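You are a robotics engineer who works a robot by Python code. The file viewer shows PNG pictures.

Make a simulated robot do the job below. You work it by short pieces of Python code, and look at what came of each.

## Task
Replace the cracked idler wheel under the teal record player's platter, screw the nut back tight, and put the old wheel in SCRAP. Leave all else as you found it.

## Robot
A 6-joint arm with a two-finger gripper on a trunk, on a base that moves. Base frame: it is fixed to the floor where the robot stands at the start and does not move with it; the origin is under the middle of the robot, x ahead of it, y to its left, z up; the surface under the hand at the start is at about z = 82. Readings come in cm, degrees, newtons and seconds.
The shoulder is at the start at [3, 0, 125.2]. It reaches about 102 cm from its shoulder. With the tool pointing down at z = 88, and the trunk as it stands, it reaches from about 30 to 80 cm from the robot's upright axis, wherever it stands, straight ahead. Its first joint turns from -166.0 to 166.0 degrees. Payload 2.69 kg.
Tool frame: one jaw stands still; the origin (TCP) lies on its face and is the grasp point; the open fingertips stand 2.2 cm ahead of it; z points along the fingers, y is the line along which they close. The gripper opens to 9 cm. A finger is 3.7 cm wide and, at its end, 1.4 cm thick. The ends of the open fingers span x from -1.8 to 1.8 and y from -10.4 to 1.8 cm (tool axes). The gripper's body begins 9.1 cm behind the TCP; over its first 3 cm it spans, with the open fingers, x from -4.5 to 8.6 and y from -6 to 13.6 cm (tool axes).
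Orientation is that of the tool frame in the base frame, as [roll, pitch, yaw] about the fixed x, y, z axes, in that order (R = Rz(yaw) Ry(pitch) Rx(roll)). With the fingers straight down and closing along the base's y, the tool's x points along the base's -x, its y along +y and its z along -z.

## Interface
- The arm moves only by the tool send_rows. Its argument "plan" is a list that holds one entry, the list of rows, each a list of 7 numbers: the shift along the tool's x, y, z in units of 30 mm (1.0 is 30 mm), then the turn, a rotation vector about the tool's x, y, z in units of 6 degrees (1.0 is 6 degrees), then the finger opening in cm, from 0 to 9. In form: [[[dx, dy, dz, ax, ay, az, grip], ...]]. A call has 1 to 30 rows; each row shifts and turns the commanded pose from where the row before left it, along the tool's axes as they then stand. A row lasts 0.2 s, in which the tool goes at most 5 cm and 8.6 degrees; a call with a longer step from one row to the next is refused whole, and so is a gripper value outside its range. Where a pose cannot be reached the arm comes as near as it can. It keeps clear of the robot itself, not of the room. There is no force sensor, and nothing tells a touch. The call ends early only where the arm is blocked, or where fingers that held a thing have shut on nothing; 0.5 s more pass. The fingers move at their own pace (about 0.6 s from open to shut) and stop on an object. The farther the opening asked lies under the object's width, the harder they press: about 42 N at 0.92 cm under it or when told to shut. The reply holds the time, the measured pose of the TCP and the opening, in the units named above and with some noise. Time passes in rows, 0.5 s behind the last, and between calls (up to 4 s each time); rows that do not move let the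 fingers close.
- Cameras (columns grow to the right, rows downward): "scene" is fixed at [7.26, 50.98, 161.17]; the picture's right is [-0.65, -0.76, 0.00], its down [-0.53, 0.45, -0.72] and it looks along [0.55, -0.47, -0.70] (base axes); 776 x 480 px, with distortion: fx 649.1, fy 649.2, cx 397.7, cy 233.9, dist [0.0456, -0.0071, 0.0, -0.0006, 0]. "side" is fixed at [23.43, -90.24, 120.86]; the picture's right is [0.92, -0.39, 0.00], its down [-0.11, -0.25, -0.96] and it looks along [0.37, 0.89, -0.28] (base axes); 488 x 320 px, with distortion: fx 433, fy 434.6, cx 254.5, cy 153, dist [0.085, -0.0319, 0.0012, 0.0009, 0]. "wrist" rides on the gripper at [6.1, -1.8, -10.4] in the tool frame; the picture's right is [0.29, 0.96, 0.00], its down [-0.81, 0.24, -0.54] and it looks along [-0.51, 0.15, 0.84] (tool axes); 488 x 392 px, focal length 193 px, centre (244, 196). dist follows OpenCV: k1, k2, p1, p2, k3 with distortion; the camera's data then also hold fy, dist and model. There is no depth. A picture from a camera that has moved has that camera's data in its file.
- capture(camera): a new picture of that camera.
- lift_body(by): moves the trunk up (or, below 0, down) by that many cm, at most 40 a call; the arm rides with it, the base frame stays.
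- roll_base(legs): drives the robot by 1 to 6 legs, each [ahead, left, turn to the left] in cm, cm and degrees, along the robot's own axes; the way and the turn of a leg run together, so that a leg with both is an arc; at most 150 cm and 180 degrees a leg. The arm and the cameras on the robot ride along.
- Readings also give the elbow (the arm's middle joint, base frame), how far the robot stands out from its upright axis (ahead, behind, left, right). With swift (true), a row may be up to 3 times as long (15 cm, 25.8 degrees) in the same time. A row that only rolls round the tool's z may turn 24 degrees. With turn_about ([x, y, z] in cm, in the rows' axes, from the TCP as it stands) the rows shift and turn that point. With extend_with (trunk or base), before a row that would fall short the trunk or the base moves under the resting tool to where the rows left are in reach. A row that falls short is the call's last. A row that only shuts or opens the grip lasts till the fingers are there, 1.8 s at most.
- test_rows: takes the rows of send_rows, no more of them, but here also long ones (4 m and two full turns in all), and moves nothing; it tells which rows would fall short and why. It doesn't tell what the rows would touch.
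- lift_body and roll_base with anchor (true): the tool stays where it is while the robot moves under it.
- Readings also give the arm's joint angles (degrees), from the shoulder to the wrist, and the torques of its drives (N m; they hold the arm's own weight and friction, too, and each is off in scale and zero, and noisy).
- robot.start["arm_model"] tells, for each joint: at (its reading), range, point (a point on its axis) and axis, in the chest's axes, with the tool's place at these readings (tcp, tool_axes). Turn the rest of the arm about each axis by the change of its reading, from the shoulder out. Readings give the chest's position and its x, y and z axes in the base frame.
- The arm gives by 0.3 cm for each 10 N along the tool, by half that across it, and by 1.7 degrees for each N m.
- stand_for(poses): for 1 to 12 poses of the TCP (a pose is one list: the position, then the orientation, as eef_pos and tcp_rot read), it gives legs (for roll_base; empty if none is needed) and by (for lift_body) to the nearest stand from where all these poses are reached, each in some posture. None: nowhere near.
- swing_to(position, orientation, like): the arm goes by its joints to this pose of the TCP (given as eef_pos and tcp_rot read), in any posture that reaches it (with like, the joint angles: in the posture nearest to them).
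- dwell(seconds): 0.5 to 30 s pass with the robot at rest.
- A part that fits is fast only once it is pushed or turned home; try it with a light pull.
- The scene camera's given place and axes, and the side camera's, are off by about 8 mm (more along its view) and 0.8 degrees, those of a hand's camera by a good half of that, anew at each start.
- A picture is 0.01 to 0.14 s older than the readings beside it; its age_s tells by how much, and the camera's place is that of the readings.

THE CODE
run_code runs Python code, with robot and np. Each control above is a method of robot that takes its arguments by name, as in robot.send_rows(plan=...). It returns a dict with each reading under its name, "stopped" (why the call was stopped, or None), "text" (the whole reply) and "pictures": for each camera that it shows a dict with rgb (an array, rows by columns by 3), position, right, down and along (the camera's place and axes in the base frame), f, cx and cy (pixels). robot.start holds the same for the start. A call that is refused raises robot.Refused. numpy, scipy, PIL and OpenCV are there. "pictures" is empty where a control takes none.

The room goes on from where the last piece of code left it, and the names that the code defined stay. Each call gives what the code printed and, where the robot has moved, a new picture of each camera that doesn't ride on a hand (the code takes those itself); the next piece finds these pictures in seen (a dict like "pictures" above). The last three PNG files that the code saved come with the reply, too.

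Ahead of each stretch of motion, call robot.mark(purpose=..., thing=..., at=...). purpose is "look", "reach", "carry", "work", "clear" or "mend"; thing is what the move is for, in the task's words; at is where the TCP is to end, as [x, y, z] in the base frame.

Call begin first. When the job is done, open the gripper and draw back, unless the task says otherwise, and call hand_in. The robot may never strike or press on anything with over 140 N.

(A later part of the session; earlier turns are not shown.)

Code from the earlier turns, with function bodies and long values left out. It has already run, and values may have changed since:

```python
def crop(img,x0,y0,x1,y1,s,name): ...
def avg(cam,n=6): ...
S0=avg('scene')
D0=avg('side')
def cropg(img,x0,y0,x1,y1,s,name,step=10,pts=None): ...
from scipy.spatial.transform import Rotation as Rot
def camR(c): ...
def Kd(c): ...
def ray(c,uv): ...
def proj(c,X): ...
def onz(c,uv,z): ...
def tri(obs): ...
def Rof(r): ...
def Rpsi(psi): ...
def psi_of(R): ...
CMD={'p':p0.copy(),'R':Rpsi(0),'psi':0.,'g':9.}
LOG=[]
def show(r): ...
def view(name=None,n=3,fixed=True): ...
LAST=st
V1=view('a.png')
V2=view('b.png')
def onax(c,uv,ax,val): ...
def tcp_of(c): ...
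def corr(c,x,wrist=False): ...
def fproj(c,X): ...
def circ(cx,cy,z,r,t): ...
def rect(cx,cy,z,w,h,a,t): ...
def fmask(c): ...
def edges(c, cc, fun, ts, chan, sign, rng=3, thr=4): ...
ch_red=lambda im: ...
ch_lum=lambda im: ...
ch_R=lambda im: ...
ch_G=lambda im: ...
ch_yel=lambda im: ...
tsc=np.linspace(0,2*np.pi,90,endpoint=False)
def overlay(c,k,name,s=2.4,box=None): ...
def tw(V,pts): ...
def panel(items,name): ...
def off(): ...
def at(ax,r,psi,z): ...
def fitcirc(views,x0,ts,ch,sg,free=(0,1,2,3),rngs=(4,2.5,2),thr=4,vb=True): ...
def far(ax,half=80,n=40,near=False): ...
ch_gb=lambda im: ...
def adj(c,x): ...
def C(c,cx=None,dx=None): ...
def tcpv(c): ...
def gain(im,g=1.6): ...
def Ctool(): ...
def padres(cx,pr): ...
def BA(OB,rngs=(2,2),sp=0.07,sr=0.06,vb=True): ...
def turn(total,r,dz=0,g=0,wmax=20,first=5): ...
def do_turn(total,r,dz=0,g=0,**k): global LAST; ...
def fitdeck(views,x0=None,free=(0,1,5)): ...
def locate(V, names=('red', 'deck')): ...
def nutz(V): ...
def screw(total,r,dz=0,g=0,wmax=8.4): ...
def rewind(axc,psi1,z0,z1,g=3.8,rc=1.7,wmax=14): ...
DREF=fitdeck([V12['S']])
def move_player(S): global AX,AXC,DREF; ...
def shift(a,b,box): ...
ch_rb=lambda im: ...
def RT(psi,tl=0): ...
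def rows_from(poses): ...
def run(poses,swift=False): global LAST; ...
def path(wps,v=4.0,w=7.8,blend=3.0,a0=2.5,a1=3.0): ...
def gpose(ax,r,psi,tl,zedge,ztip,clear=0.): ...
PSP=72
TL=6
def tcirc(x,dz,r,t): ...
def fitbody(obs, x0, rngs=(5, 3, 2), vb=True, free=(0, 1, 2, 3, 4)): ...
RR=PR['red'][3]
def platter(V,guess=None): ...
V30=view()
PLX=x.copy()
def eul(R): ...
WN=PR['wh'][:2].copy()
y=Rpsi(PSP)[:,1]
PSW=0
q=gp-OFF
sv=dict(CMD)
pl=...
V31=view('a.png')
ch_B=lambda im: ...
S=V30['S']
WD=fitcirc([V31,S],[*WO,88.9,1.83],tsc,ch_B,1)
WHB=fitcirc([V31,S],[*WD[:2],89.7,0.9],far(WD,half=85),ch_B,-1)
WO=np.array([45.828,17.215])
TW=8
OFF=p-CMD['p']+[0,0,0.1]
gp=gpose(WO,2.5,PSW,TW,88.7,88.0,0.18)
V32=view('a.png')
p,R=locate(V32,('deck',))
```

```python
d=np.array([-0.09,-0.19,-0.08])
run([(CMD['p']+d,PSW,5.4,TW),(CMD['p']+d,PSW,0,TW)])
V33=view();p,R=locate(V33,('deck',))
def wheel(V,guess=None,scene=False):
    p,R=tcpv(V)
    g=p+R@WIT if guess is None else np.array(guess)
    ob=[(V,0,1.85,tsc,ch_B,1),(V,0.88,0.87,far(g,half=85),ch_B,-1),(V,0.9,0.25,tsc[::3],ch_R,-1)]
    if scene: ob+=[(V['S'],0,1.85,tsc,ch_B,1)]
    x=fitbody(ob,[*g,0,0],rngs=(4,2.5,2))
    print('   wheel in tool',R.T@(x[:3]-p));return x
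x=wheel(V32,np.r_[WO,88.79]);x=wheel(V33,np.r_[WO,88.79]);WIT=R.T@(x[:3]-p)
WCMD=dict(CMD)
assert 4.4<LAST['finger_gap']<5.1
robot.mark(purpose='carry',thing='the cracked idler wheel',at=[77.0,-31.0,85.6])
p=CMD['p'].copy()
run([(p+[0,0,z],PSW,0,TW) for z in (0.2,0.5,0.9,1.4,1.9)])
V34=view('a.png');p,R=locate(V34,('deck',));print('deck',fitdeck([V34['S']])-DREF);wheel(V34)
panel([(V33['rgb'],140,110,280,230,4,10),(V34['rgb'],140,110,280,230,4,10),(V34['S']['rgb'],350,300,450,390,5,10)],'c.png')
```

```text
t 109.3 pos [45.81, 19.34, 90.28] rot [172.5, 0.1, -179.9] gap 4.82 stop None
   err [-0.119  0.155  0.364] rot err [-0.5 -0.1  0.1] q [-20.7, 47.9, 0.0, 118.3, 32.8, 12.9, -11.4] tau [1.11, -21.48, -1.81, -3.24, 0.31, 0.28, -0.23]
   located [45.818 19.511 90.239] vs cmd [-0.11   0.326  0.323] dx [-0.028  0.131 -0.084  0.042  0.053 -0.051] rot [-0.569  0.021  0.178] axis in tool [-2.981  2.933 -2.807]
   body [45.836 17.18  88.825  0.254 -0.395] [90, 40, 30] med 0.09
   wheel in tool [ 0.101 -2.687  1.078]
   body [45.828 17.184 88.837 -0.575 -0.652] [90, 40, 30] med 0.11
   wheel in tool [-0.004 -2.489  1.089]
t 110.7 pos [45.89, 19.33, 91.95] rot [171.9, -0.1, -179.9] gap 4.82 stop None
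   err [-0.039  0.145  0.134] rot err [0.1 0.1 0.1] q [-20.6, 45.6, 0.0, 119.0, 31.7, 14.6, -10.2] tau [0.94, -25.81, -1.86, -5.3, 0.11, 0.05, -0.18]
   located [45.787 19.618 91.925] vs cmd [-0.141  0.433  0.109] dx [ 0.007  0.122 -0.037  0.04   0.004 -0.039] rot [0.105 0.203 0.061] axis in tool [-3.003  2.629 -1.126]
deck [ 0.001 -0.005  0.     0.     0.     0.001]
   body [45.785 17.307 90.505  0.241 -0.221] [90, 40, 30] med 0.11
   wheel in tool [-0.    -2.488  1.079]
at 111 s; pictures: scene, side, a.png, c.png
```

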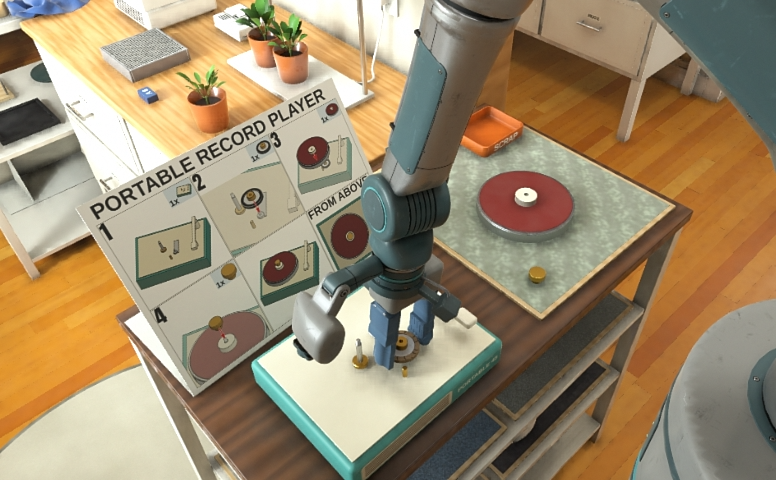

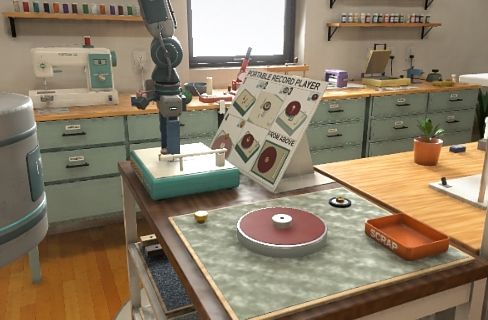

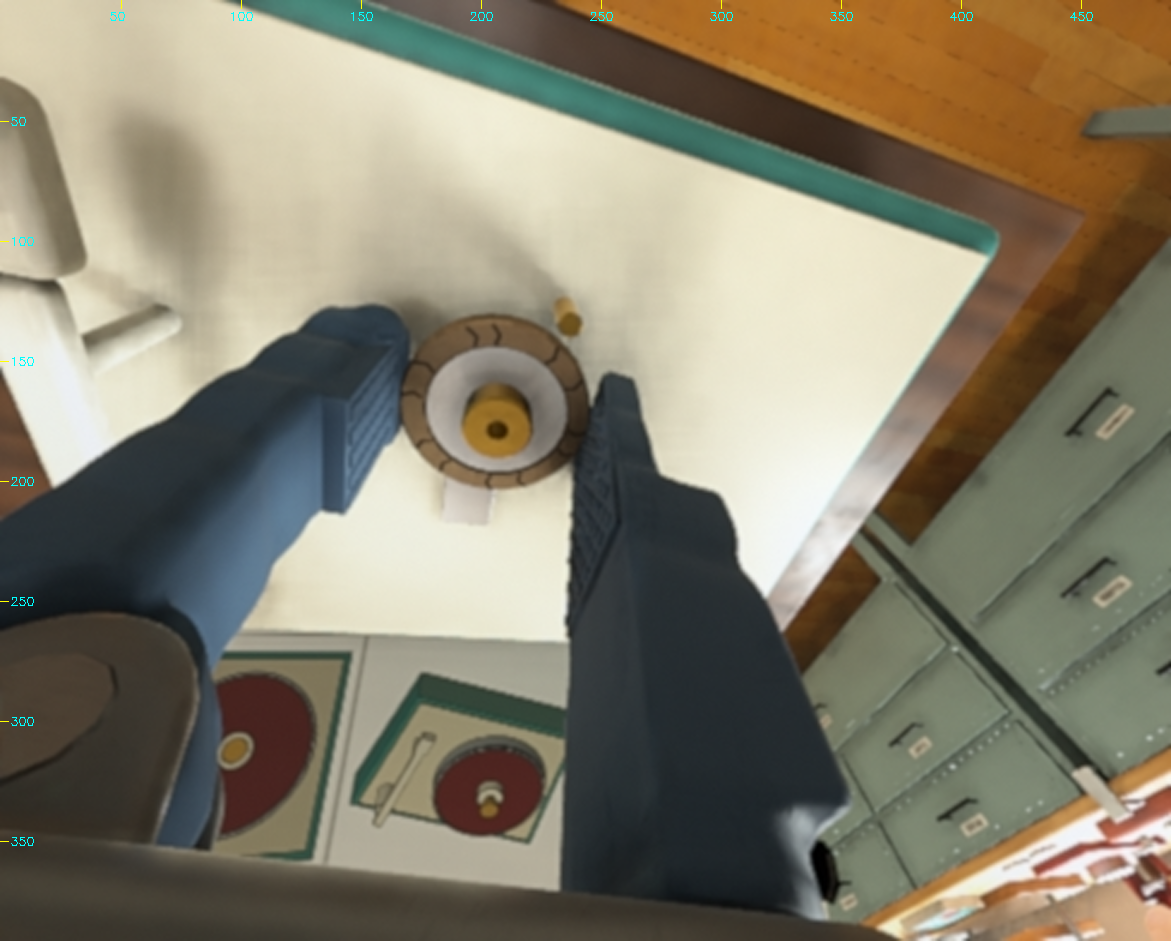

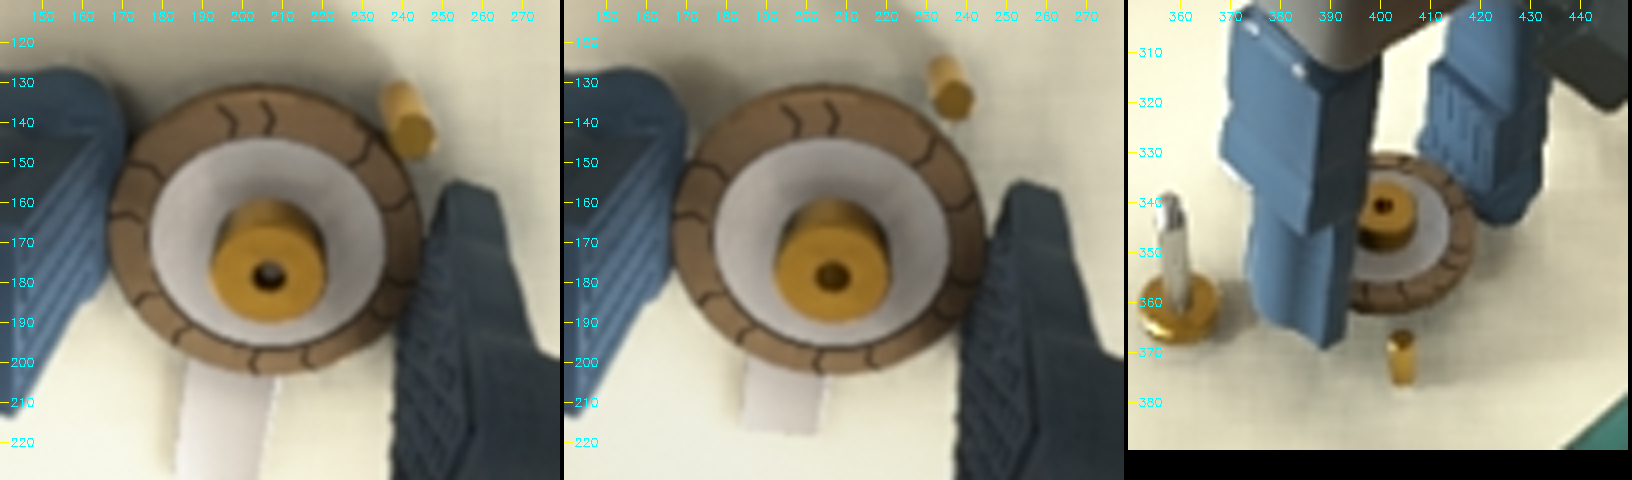

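```python
def RT(psi,tl=0,ln=0): return Rpsi(psi)@Rot.from_euler('y',-ln,degrees=True).as_matrix()@Rot.from_euler('x',-tl,degrees=True).as_matrix()
CMD['ln']=0.
def full(P_): return tuple(P_)+(0,)*(5-len(P_))
def rows_from(poses):
    p=CMD['p'].copy();R=CMD['R'].copy();rows=[]
    for P_ in poses:
        q,psi,g,tl,ln=full(P_);Rn=RT(psi,tl,ln)
        d=R.T@(np.array(q)-p)/3; a=Rot.from_matrix(R.T@Rn).as_rotvec(degrees=True)/6
        rows.append([*map(float,d),*map(float,a),float(g)]); p=np.array(q,float);R=Rn
    return rows
def run(poses,swift=False):
    global LAST
    for i in range(0,len(poses),30):
        ch=poses[i:i+30]
        r=robot.send_rows(plan=[rows_from(ch)],**({'swift':True} if swift else {}))
        q,psi,g,tl,ln=full(ch[-1])
        CMD.update(p=np.array(q,float),R=RT(psi,tl,ln),psi=psi,g=g,tl=tl,ln=ln)
        LAST=r; LOG.append((dict(CMD),{k:v for k,v in r.items() if k!='pictures'})); show(r)
        if r['stopped']: print(r['text']); raise RuntimeError('stopped')
    return r
def path(wps,v=4.0,w=7.8,blend=3.0,a0=2.5,a1=3.0,start=None):
    s0=start or (CMD['p'],CMD['psi'],CMD['g'],CMD['tl'],CMD['ln'])
    K=[np.r_[tuple(full(q))] for q in [s0]+list(wps)]
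    pts=[K[0]]
    for i in range(1,len(K)-1):
        a,b,c=K[i-1],K[i],K[i+1]
        la=np.linalg.norm((b-a)[:3]);lc=np.linalg.norm((c-b)[:3])
        fa=min(blend/max(la,1e-6),0.45);fc=min(blend/max(lc,1e-6),0.45)
        s=b+(a-b)*fa;e=b+(c-b)*fc
        for t in np.linspace(0,1,12): pts.append((1-t)**2*s+2*t*(1-t)*b+t*t*e)
    pts.append(K[-1]);pts=np.array(pts)
    d=np.diff(pts,axis=0);cost=np.maximum(np.linalg.norm(d[:,:3],axis=1)/v,np.linalg.norm(d[:,[3,5,6]],axis=1)/w)+1e-9
    s=np.r_[0,np.cumsum(cost)];T=s[-1];n=1
    while True:
        sp=np.array([min(1,(i+1)/a0,(n-i)/a1) for i in range(n)])
        if sp.sum()>=T: break
        n+=1
    ss=np.cumsum(sp)/sp.sum()*T
    out=np.array([np.interp(ss,s,pts[:,k]) for k in range(7)]).T
    return [(o[:3],*map(float,o[3:])) for o in out]
MA=tri([(C(S0),(402,242)),(C(D0),(275,192))])[0];MB=tri([(C(S0),(331.5,78)),(C(D0),(327,82))])[0];MC=tri([(C(S0),(76,207)),(C(D0),(248,68))])[0];print(MA,MB,MC)
MAN=np.array([MA+(MB-MA)*a+(MC-MB)*b for a in np.linspace(0,1,30) for b in np.linspace(0,1,40)])
HP=np.array([[x,y,z] for x in(-4.5,0,4.5) for y in (-6,0,5,10,14.5) for z in(-9,-13,-18)]+[[8.8,y,z] for y in(-4,0) for z in(-9,-13)]+[[x,y,z] for x in(-1.9,1.9) for y in(-8,2.7) for z in(2.2,-3,-8)]+[[x,y,-24] for x in(-7,7) for y in(-7,7)])
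from scipy.spatial import cKDTree
MT=cKDTree(MAN)
def clearance(pl): return min(MT.query(full(q)[0]+HP@RT(full(q)[1],*full(q)[3:]).T)[0].min() for q in pl)
LN=19;PST=-4
wc=np.array([77.8,-33.0,84.15])
qT=wc-RT(PST,TW,LN)@WIT-np.array([-0.1,0.1,0.1]);zt=RT(PST,0,LN)[:,2]
p=CMD['p'].copy()
pl=path([(np.r_[p[:2],98.2],PSW,0,TW,0),(np.array([53,-4,97.5]),-2,0,TW,6),(qT-zt*8,PST,0,TW,LN),(qT-zt*4,PST,0,TW,LN)],v=3.5,blend=4,a0=3.5)
print(qT,len(pl),clearance(pl),robot.test_rows(plan=[rows_from(pl+[(qT,PST,0,TW,LN)])])['text'])
for a in pl: print(a[0],np.round(a[1:],1))
```

```text
[67.098 -1.164 82.189] [ 81.565   0.364 108.45 ] [ 78.025  42.167 108.437]
[ 77.595 -30.76   85.396] 22 12.412761954381342 every row is in reach
[45.929 19.185 92.793] [0. 0. 8. 0.]
[45.929 19.185 94.747] [0. 0. 8. 0.]
[46.198 18.301 97.389] [-0.1  0.   8.   0.2]
[47.156 15.161 98.078] [-0.3  0.   8.   1. ]
[48.153 11.891 97.98 ] [-0.6  0.   8.   1.9]
[49.15   8.622 97.881] [-0.9  0.   8.   2.7]
[50.147  5.353 97.782] [-1.2  0.   8.   3.6]
[51.144  2.084 97.684] [-1.5  0.   8.   4.4]
[52.17  -1.176 97.577] [-1.8  0.   8.   5.3]
[53.599 -4.269 97.353] [-2.   0.   8.   6.3]
[55.532 -7.059 96.978] [-2.2  0.   8.   7.5]
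[57.693 -9.67  96.531] [-2.4  0.   8.   8.8]
[ 59.854 -12.282  96.085] [-2.6  0.   8.  10.1]
[ 62.016 -14.894  95.639] [-2.8  0.   8.  11.3]
[ 64.177 -17.505  95.193] [-3.   0.   8.  12.6]
[ 66.339 -20.117  94.747] [-3.2  0.   8.  13.9]
[ 68.5   -22.728  94.301] [-3.4  0.   8.  15.2]
[ 70.662 -25.34   93.855] [-3.6  0.   8.  16.4]
[ 72.824 -27.949  93.398] [-3.8  0.   8.  17.7]
[ 74.991 -30.267  92.239] [-4.   0.   8.  18.8]
[ 75.926 -30.644  90.255] [-4.  0.  8. 19.]
[ 76.296 -30.669  89.178] [-4.  0.  8. 19.]
at 111 s; pictures: scene, side
```

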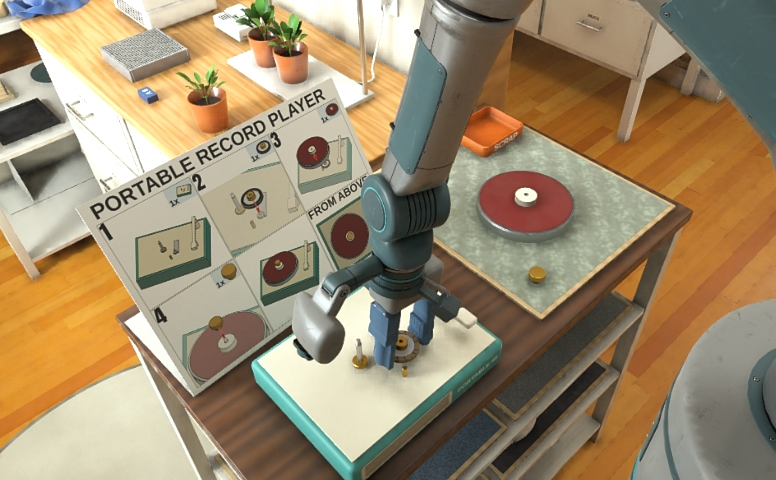

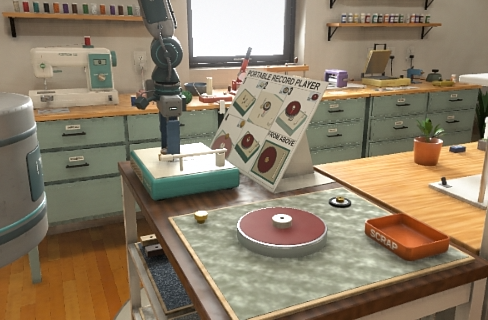

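```python
qT=qT+[0,-0.3,0]
pl=path([(np.r_[p[:2],98.2],PSW,0,TW,0),(np.array([53,-4,97.5]),-2,0,TW,6),(qT-zt*8,PST,0,TW,LN),(qT-zt*4,PST,0,TW,LN)],v=3.5,blend=4,a0=3.5)
run(pl)
V35=view('a.png');p,R=locate(V35,('mat','wh'));x=wheel(V35)
print('would end',x[:3]+zt*4)
cropg(V35['S']['rgb'],340,315,440,390,12,'b.png',10)
cropg(V35['D']['rgb'],330,150,470,270,7,'c.png',10)
```

```text
t 115.5 pos [76.23, -30.79, 89.51] rot [172.0, 18.6, 175.8] gap 4.82 stop None
   err [-0.066  0.179  0.332] rot err [ 0.029  0.399 -0.2  ] q [27.2, 76.7, 0.0, 48.9, 22.2, 42.1, -39.3] tau [1.62, -36.87, -1.91, -11.98, 0.44, -0.29, -0.24]
   located [ 76.339 -30.918  89.343] vs cmd [0.042 0.051 0.165] dx [ 0.143 -0.088 -0.145  0.    -0.021 -0.053] rot [ 0.1    0.295 -0.213] axis in tool [28.429 52.253 -6.623]
   body [ 76.607 -33.258  88.014  -1.014 -18.727] [90, 40, 30] med 0.1
   wheel in tool [ 0.009 -2.488  1.061]
would end [ 77.906 -33.349  84.232]
at 115 s; pictures: scene, side, a.png, b.png, c.png
```

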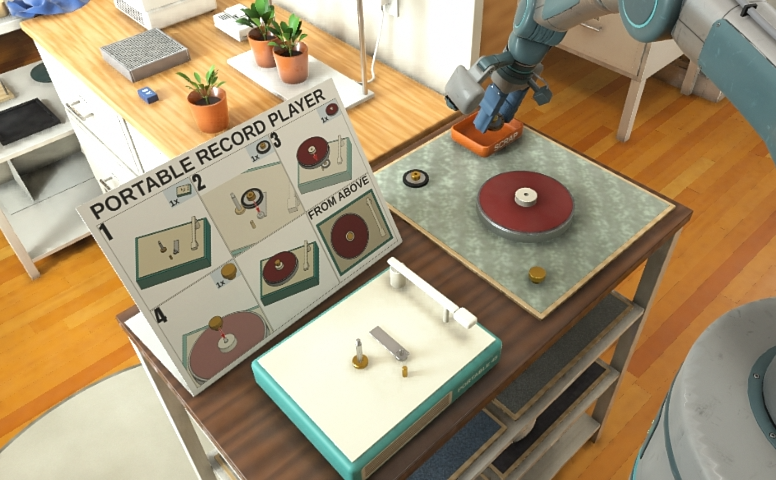

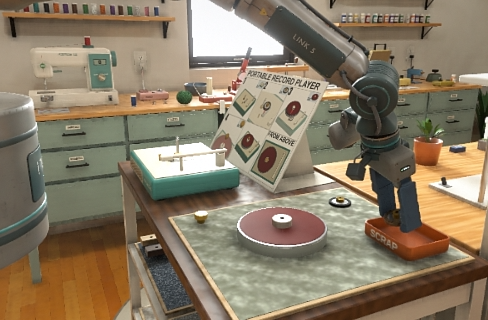

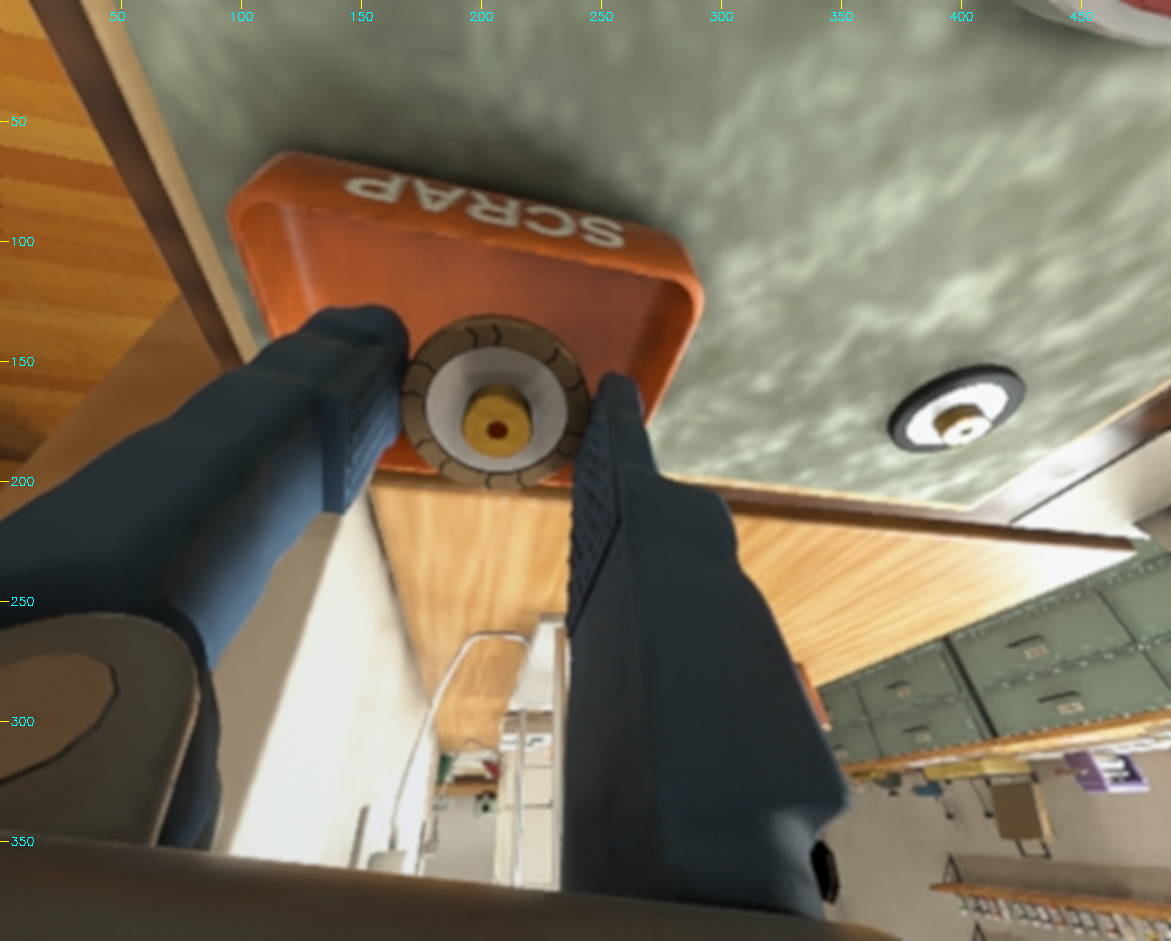

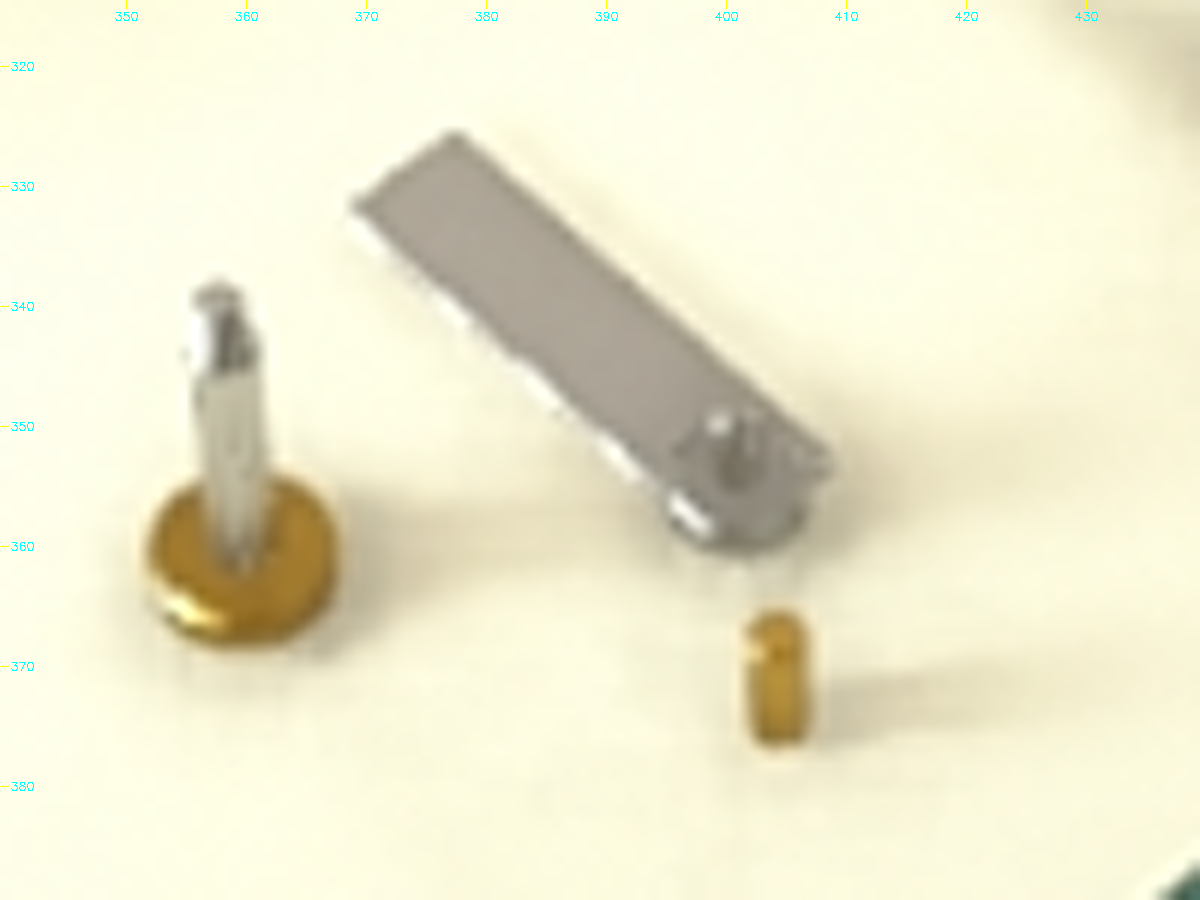

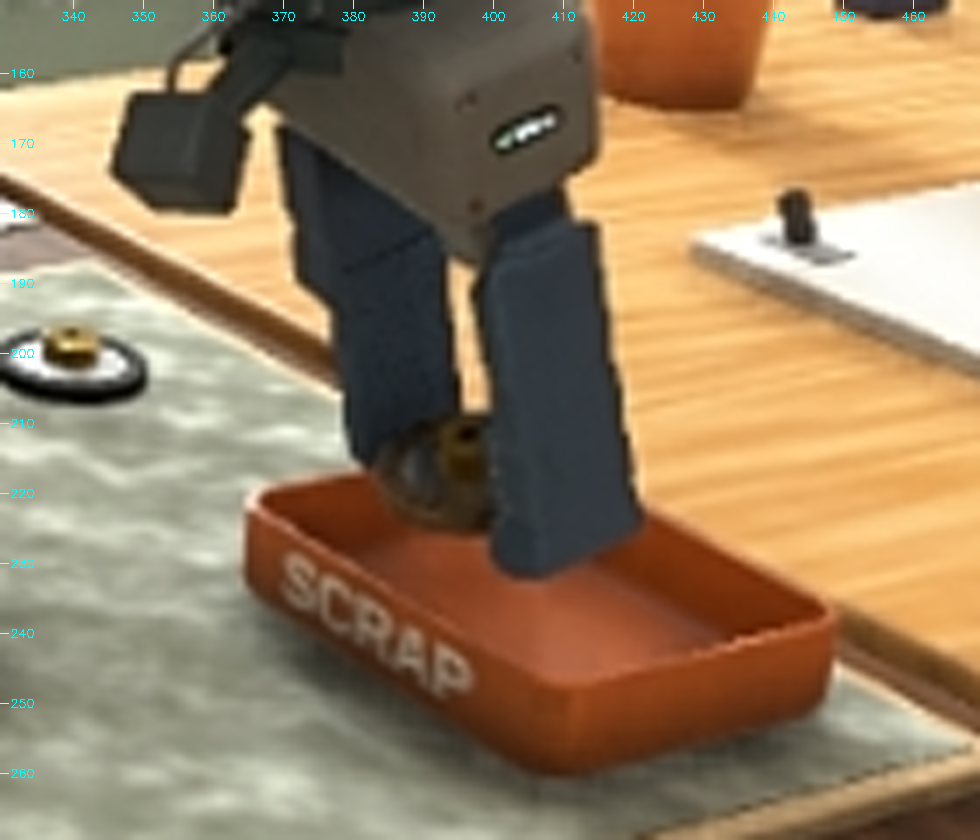

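```python
run(path([(qT-[0,0,0.1],PST,0,TW,LN)],v=1.3,a0=2,a1=3))
V36=view();p,R=locate(V36,('mat','wh'));x=wheel(V36)
robot.mark(purpose='clear',thing='the cracked idler wheel',at=[75.5,-30.7,91.5])
run([(CMD['p'],PST,5.6,TW,LN)])
V37=view('a.png');p,R=locate(V37,('mat','wh'))
print('plant',tri([(C(S0),(209,100)),(C(D0),(428,140))]))
for psi in (-30,-40,-50,-60,-70,-80,-90,-100,30,45,60):
    q=gpose(WN,2.5,psi,TW,83.1,82.5);w=q-RT(psi,TW)[:,2]*23.8
    print(psi,round(clearance([(q,psi,6,TW),(q+[0,0,4],psi,6,TW),(q+[0,0,8],psi,6,TW)]),1),round(np.hypot(np.hypot(*w[:2])-3.05,w[2]-125.2),2))
```

```text
t 116.9 pos [77.54, -31.14, 85.83] rot [172.9, 18.9, 176.0] gap 4.82 stop None
   err [-0.055 -0.08   0.534] rot err [-0.842  0.159 -0.292] q [26.6, 83.9, 0.0, 39.2, 20.1, 43.6, -36.8] tau [0.44, -31.68, -1.83, -9.26, 0.52, -0.28, -0.21]
   located [ 77.6   -31.125  85.767] vs cmd [ 0.005 -0.065  0.471] dx [ 0.067 -0.031 -0.248 -0.017 -0.046 -0.009] rot [-0.993  0.074 -0.394] axis in tool [ 28.238  52.8   -11.491]
   body [ 77.844 -33.49   84.502  -2.024 -18.869] [90, 40, 30] med 0.08
   wheel in tool [ 0.024 -2.486  1.037]
t 117.7 pos [77.58, -31.02, 85.77] rot [172.8, 19.0, 176.2] gap 5.48 stop None
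   err [-0.015  0.04   0.474] rot err [-0.755  0.051 -0.06 ] q [26.7, 84.1, 0.0, 38.7, 20.3, 44.0, -37.2] tau [2.68, -29.82, -1.73, -8.39, 0.12, -0.07, -0.07]
   located [ 77.668 -31.125  85.775] vs cmd [ 0.073 -0.065  0.479] dx [ 0.091 -0.083 -0.077  0.004 -0.054 -0.024] rot [-0.828  0.014 -0.086] axis in tool [ 28.079  52.967 -11.274]
plant (array([120.779,   5.262,  88.525]), [0.5, 0.5])
-30 0.1 77.23
-40 1.7 77.07
-50 4.2 76.93
-60 5.2 76.8
-70 4.9 76.7
-80 4.8 76.62
-90 4.7 76.58
-100 4.2 76.56
30 0.7 78.22
45 2.6 78.4
60 5.1 78.52
at 118 s; pictures: scene, side, a.png
```

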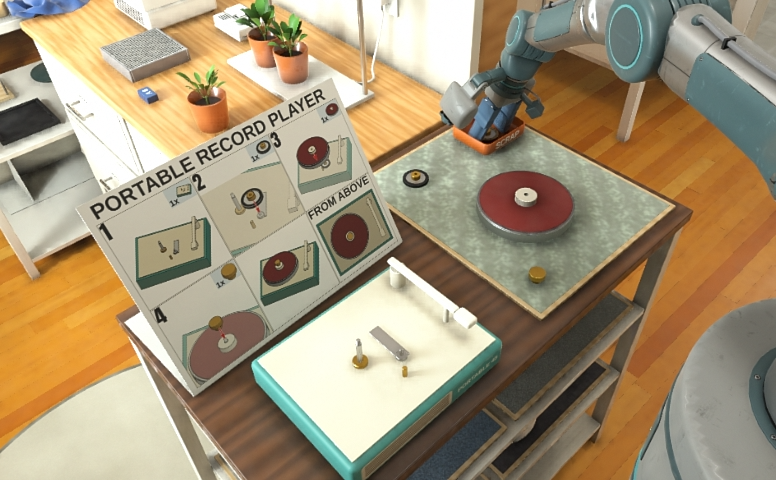

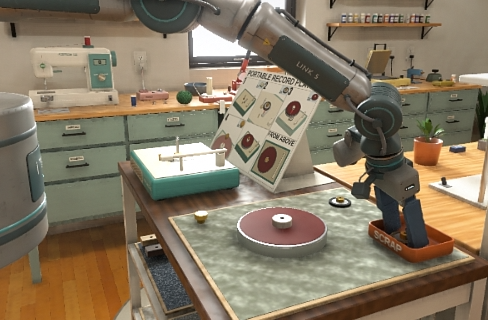

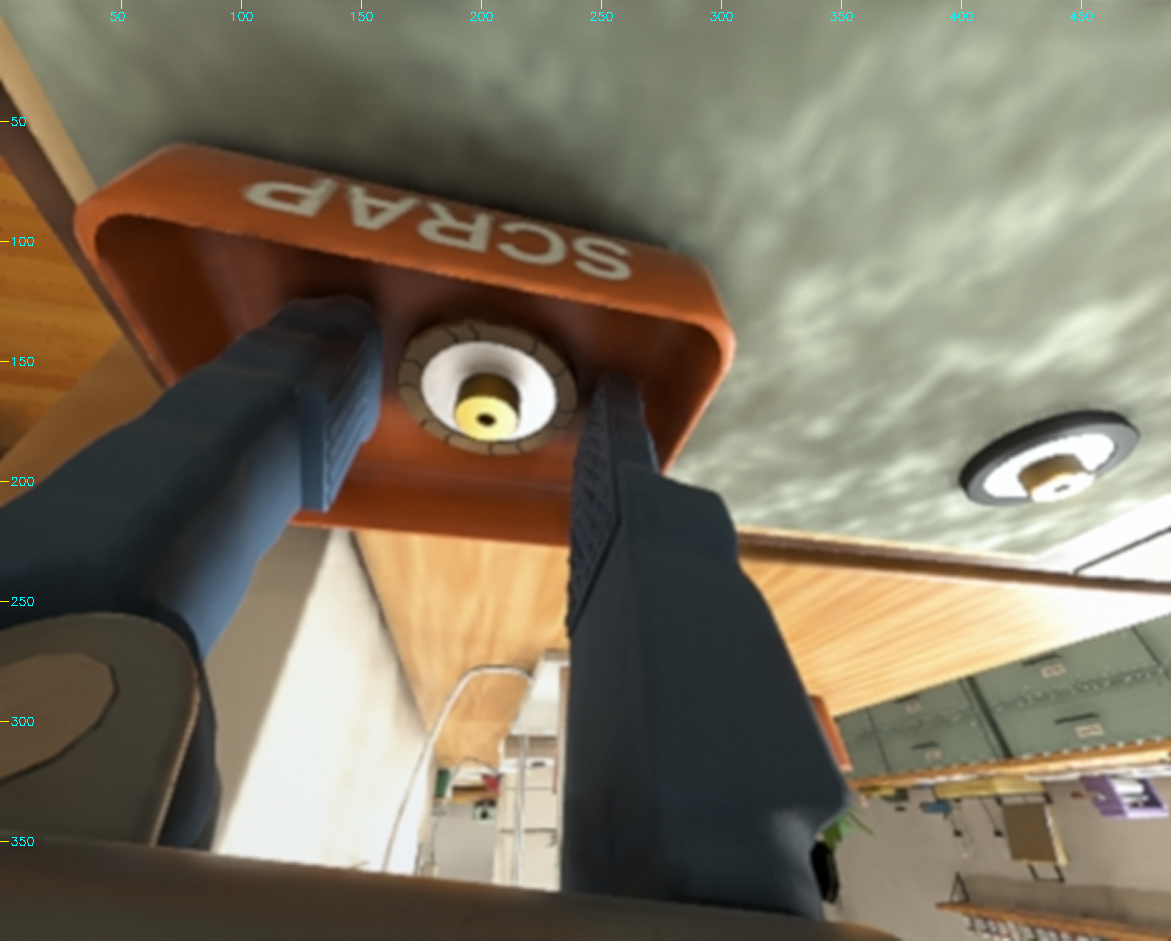

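```python
x=wheel(V37,[78.0,-33.8,83.55])
fitcirc([V37],[*x[:3],1.85],tsc,ch_B,1,free=(0,1,2))
fitcirc([V35,V37,S0,D0,V1],[*WN,83.2,1.85],tsc,ch_B,1)
panel([(V['D']['rgb'],355,195,465,270,4,10) for V in (V35,V36,V37)],'a.png')
panel([(V['S']['rgb'],440,90,535,165,4.6,10) for V in (V35,V36,V37)],'b.png')
panel([(gain(V['rgb'],1.5),20,50,320,240,2.3,20) for V in (V36,V37)],'c.png')
for V in (V36,V37): print(shift(V35['S']['rgb'],V['S']['rgb'],(475,145,500,160)))
```

```text
body [ 78.15  -33.773  83.677   0.05   -0.393] [90, 20, 30] med 0.1
   wheel in tool [ 0.064 -2.862  1.857]
fit [ 78.123 -33.772  83.707   1.85 ] [90] med 0.06
fit [ 77.554 -13.75   83.226   1.86 ] [80, 81, 90, 79, 84] med 0.15
[-0.34  -0.354  1.024]
[ 1.602 -1.842  1.02 ]
at 118 s; pictures: a.png, b.png, c.png
```

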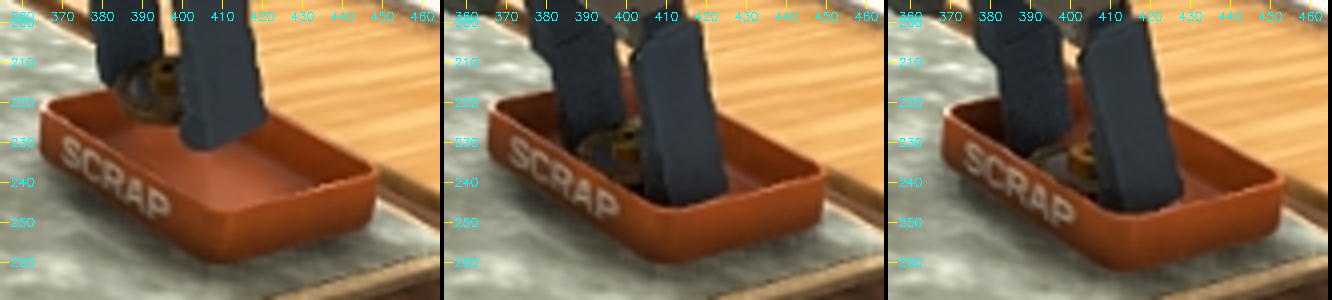

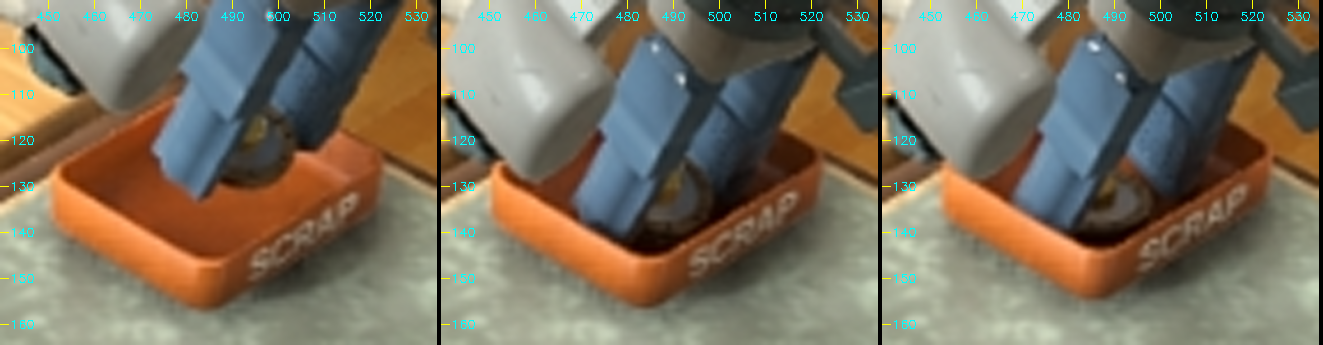

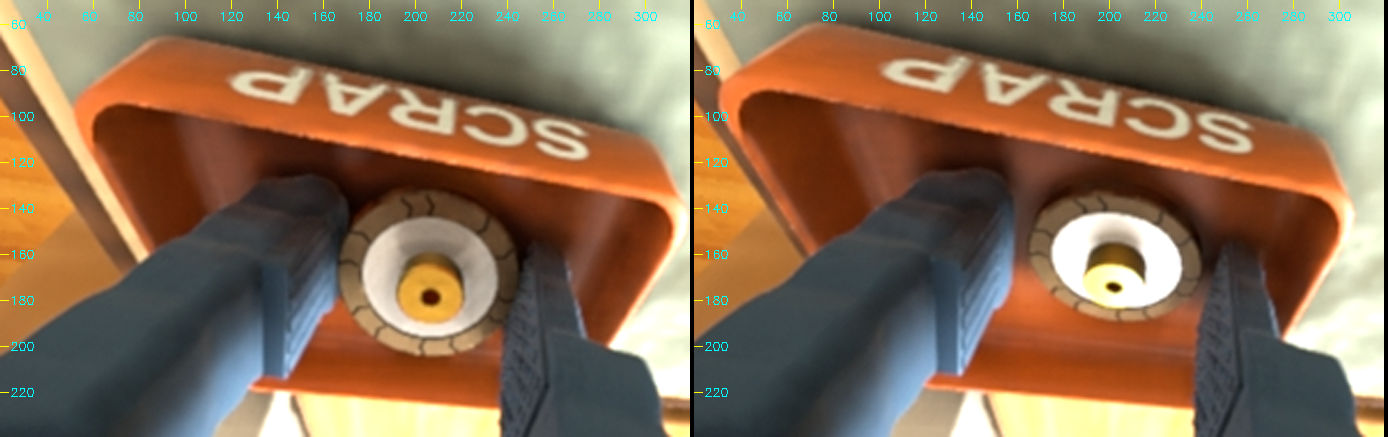

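```python
WN=np.array([77.55,-13.75]);PSN=-65;TN=5
OFF=np.array([0.0,0.1,0.15])
gp=gpose(WN,2.5,PSN,TN,83.1,82.67,0.4);print(gp)
q=gp-OFF+[0,0,2.6]
p=CMD['p'].copy()
pl=path([(p+[0,0,1.2],PST,5.6,TW,LN),(p-zt*6.5,PST,5.6,TW,LN),(np.array([77.5,-21,91.5]),-52,6.1,TN,3),(q+[0,0,2.5],PSN,6.1,TN,0),(q,PSN,6.1,TN,0)],v=2.6,blend=2.5,a0=3.5)
print(len(pl),clearance(pl),robot.test_rows(plan=[rows_from(pl+[(gp-OFF,PSN,6,TN)])])['text'])
for a in pl: print(a[0],np.round(a[1:],1))
assert clearance(pl)>4
robot.mark(purpose='reach',thing='the new idler wheel',at=[float(a) for a in gp.round(1)])
run(pl)
V38=view('a.png');p,R=locate(V38,('mat','wh'));x=wheel(V38,np.r_[WN,83.22])
print('want',gp,'is',p)
```

```text
[ 80.039 -12.59   84.862]
15 4.770641386114199 every row is in reach
[ 77.591 -31.06   86.017] [-4.   5.6  8.  19. ]
[ 77.183 -31.031  87.397] [-4.   5.6  8.  19. ]
[ 76.359 -30.964  89.397] [-4.   5.6  8.  19. ]
[ 75.813 -29.869  91.179] [-9.1  5.7  7.7 17.3]
[ 75.999 -28.379  91.457] [-16.3   5.7   7.2  14.9]
[ 76.301 -26.898  91.465] [-23.4   5.8   6.8  12.5]
[ 76.602 -25.416  91.474] [-30.6   5.9   6.3  10.1]
[ 76.903 -23.934  91.483] [-37.8   6.    5.9   7.7]
[ 77.234 -22.37   91.467] [-45.    6.    5.5   5.4]
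[ 77.748 -20.289  91.294] [-52.1   6.1   5.1   3.1]
[ 78.447 -17.9    90.87 ] [-56.8   6.1   5.    1.9]
[ 79.171 -15.529  90.389] [-60.6   6.1   5.    1. ]
[ 79.869 -13.245  89.623] [-64.1   6.1   5.    0.2]
[ 80.039 -12.69   88.153] [-65.    6.1   5.    0. ]
[ 80.039 -12.69   87.312] [-65.    6.1   5.    0. ]
t 121.8 pos [79.96, -12.28, 87.58] rot [174.9, 0.0, 115.1] gap 6.18 stop None
   err [-0.079  0.41   0.268] rot err [ 0.042 -0.091  0.1  ] q [10.0, 83.8, 0.0, 34.1, 3.4, 57.7, 53.3] tau [1.46, -37.45, -1.78, -12.08, 0.14, -0.21, -0.17]
   located [ 80.129 -12.31   87.556] vs cmd [0.09  0.379 0.245] dx [ 0.139 -0.13  -0.144  0.045 -0.027 -0.016] rot [ 0.046 -0.036 -0.015] axis in tool [ 44.397 -13.318  -7.023]
   body [ 77.546 -13.72   83.319  -0.583  -0.483] [90, 40, 30] med 0.07
   wheel in tool [-0.188 -3.298  3.962]
want [ 80.039 -12.59   84.862] is [ 80.129 -12.31   87.556]
at 122 s; pictures: scene, side, a.png
```

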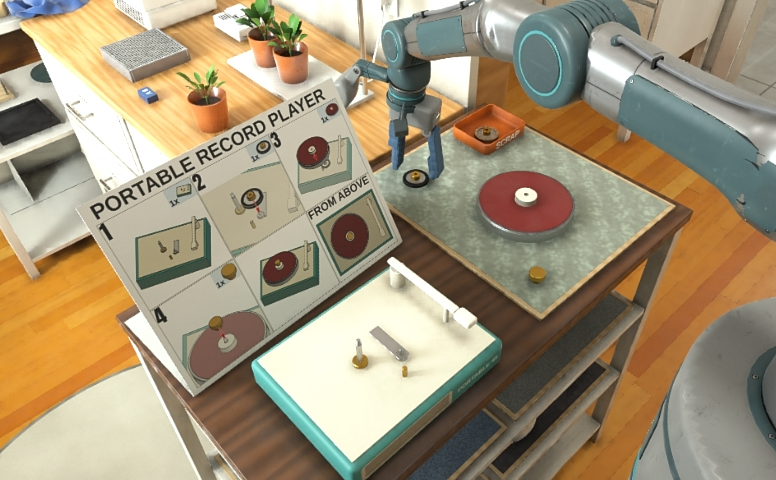

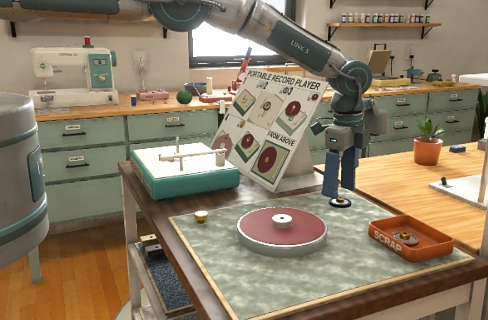

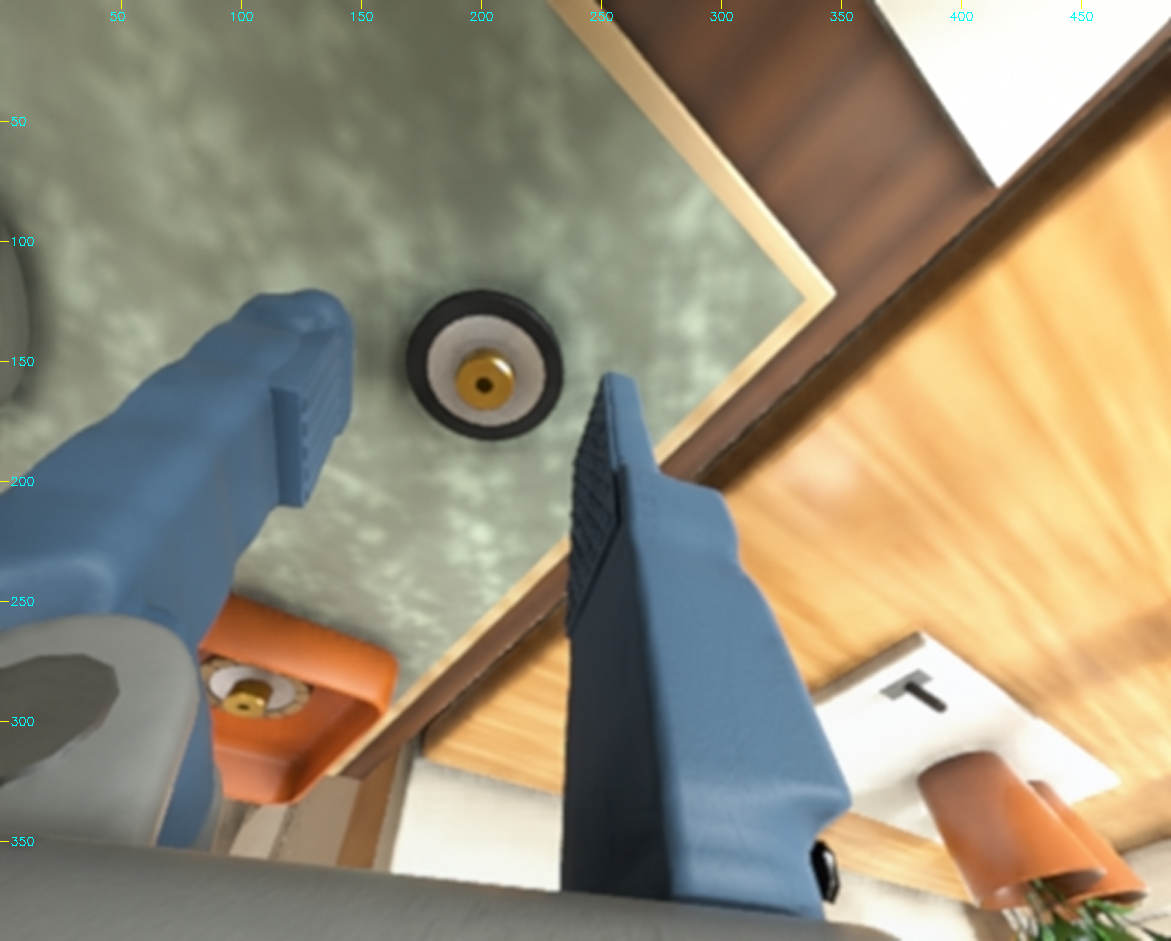

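```python
OFF=p-CMD['p']
gp=gpose(x[:2],2.5,PSN,TN,83.1,82.70,0.12)
y=Rpsi(PSN)[:,1]
run(path([(gp-OFF+y*0.25+[0,0,0.8],PSN,5.8,TN),(gp-OFF,PSN,5.8,TN)],v=0.9,blend=0.5,a0=1.5,a1=2.5))
V39=view();p,R=locate(V39,('mat','wh'));x=wheel(V39,np.r_[WN,83.22])
print('want',gp,'is',p)
panel([(V39['S']['rgb'],385,145,450,200,8,10),(V39['D']['rgb'],315,175,365,220,9,10),(V39['rgb'],140,110,280,230,3.6,10)],'c.png')
```

```text
t 123.2 pos [79.8, -12.95, 84.94] rot [175.0, -0.1, 115.1] gap 5.82 stop None
   err [0.112 0.108 0.293] rot err [0.091 0.042 0.1  ] q [10.4, 87.7, 0.0, 29.8, 3.4, 58.2, 52.9] tau [2.92, -34.83, -1.93, -10.97, -0.12, -0.2, -0.22]
   located [ 79.928 -12.823  84.927] vs cmd [0.24  0.235 0.28 ] dx [ 0.101 -0.089 -0.073  0.066 -0.023 -0.063] rot [ 0.045  0.074 -0.049] axis in tool [ 44.776 -12.736  -9.551]
   body [ 77.553 -13.722  83.284  -0.865  -0.58 ] [90, 40, 30] med 0.11
   wheel in tool [ 0.185 -2.665  1.419]
want [ 79.778 -12.679  84.892] is [ 79.928 -12.823  84.927]
at 123 s; pictures: scene, side, c.png
```

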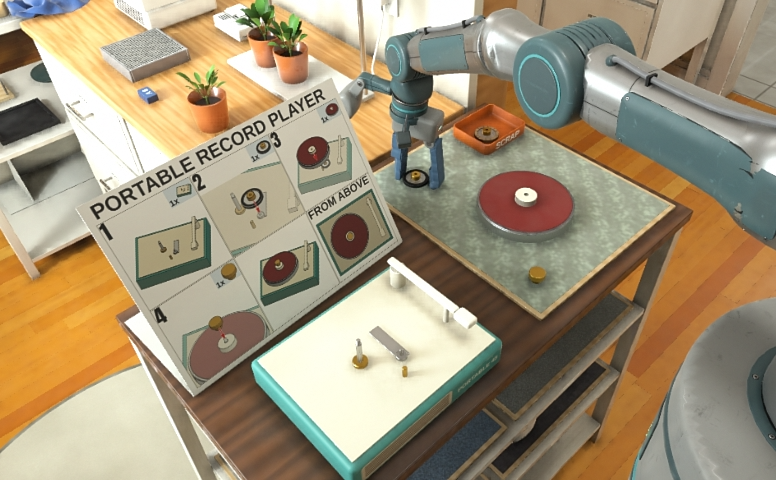

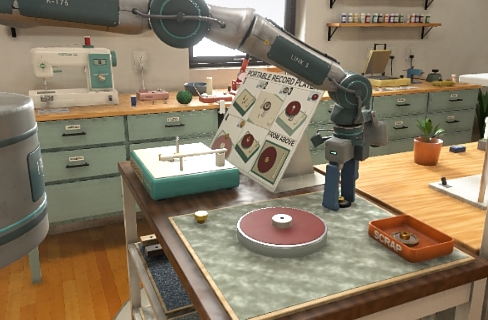

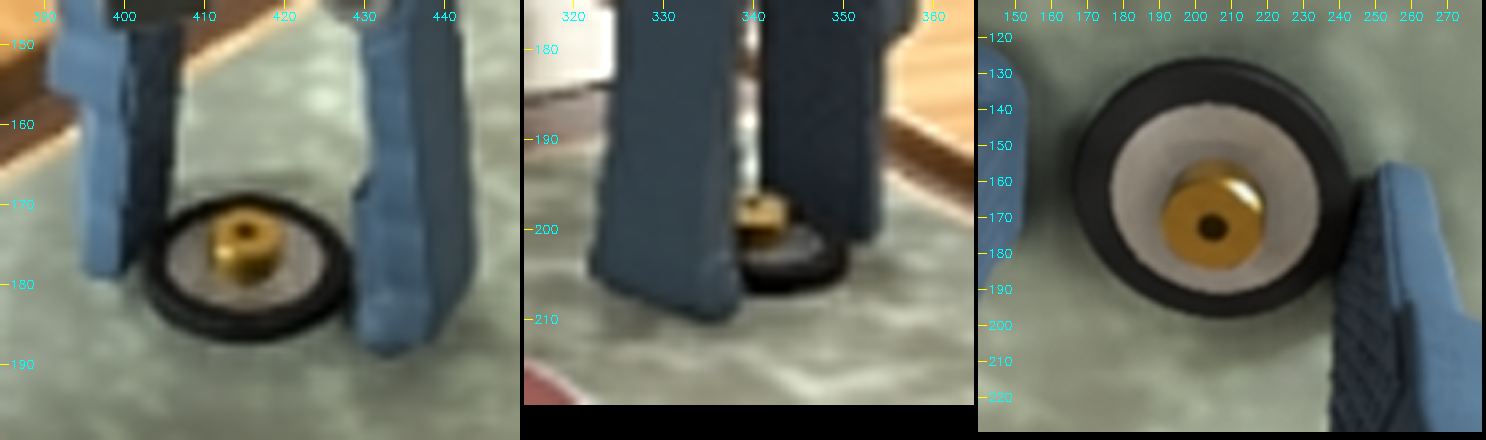

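```python
d=Rpsi(PSN)@np.array([0.15,-0.13,0.09])
run([(CMD['p']+d,PSN,5.3,TN),(CMD['p']+d,PSN,0,TN)])
V40=view();p,R=locate(V40,('mat',));x=wheel(V40,np.r_[WN,83.22]);WIT=R.T@(x[:3]-p)
print(LAST['finger_gap'])
panel([(V40['S']['rgb'],385,145,450,200,8,10),(V40['D']['rgb'],315,175,365,220,9,10),(V40['rgb'],140,110,280,230,3.6,10)],'c.png')
if 4.7<LAST['finger_gap']<5.0:
    robot.mark(purpose='carry',thing='the new idler wheel',at=[45.8,19.6,90.4])
    p=CMD['p'].copy()
    run([(p+[0,0,0.4],PSN,0,TN),(p+[-0.1,0,1.3],PSN,0,TN),(p+[-0.3,0,2.5],PSN,0,TN)])
    V41=view();p,R=locate(V41,('mat',));x=wheel(V41)
    panel([(V41['S']['rgb'],385,135,450,190,8,10),(V41['D']['rgb'],315,165,365,210,9,10),(V41['rgb'],140,110,280,230,3.6,10)],'b.png')
```

```text
t 124.4 pos [79.38, -12.86, 85.56] rot [176.0, 0.2, 115.0] gap 3.18 stop None
   err [-0.127  0.117  1.003] rot err [-0.604  0.822 -0.002] q [10.3, 87.1, 0.0, 30.4, 2.6, 58.9, 53.5] tau [-0.92, -26.87, -1.77, -7.46, 0.89, -1.18, -0.14]
   located [ 79.436 -12.948  85.621] vs cmd [-0.071  0.029  1.064] dx [ 0.052 -0.     0.04   0.06   0.001 -0.1  ] rot [-0.442  0.727 -0.016] axis in tool [ 44.667 -12.384  -8.772]
   body [ 77.264 -13.827  83.521   0.867  -3.117] [57, 29, 30] med 0.1
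   wheel in tool [ 0.124 -2.486  1.925]
3.18
at 124 s; pictures: scene, side, c.png
```

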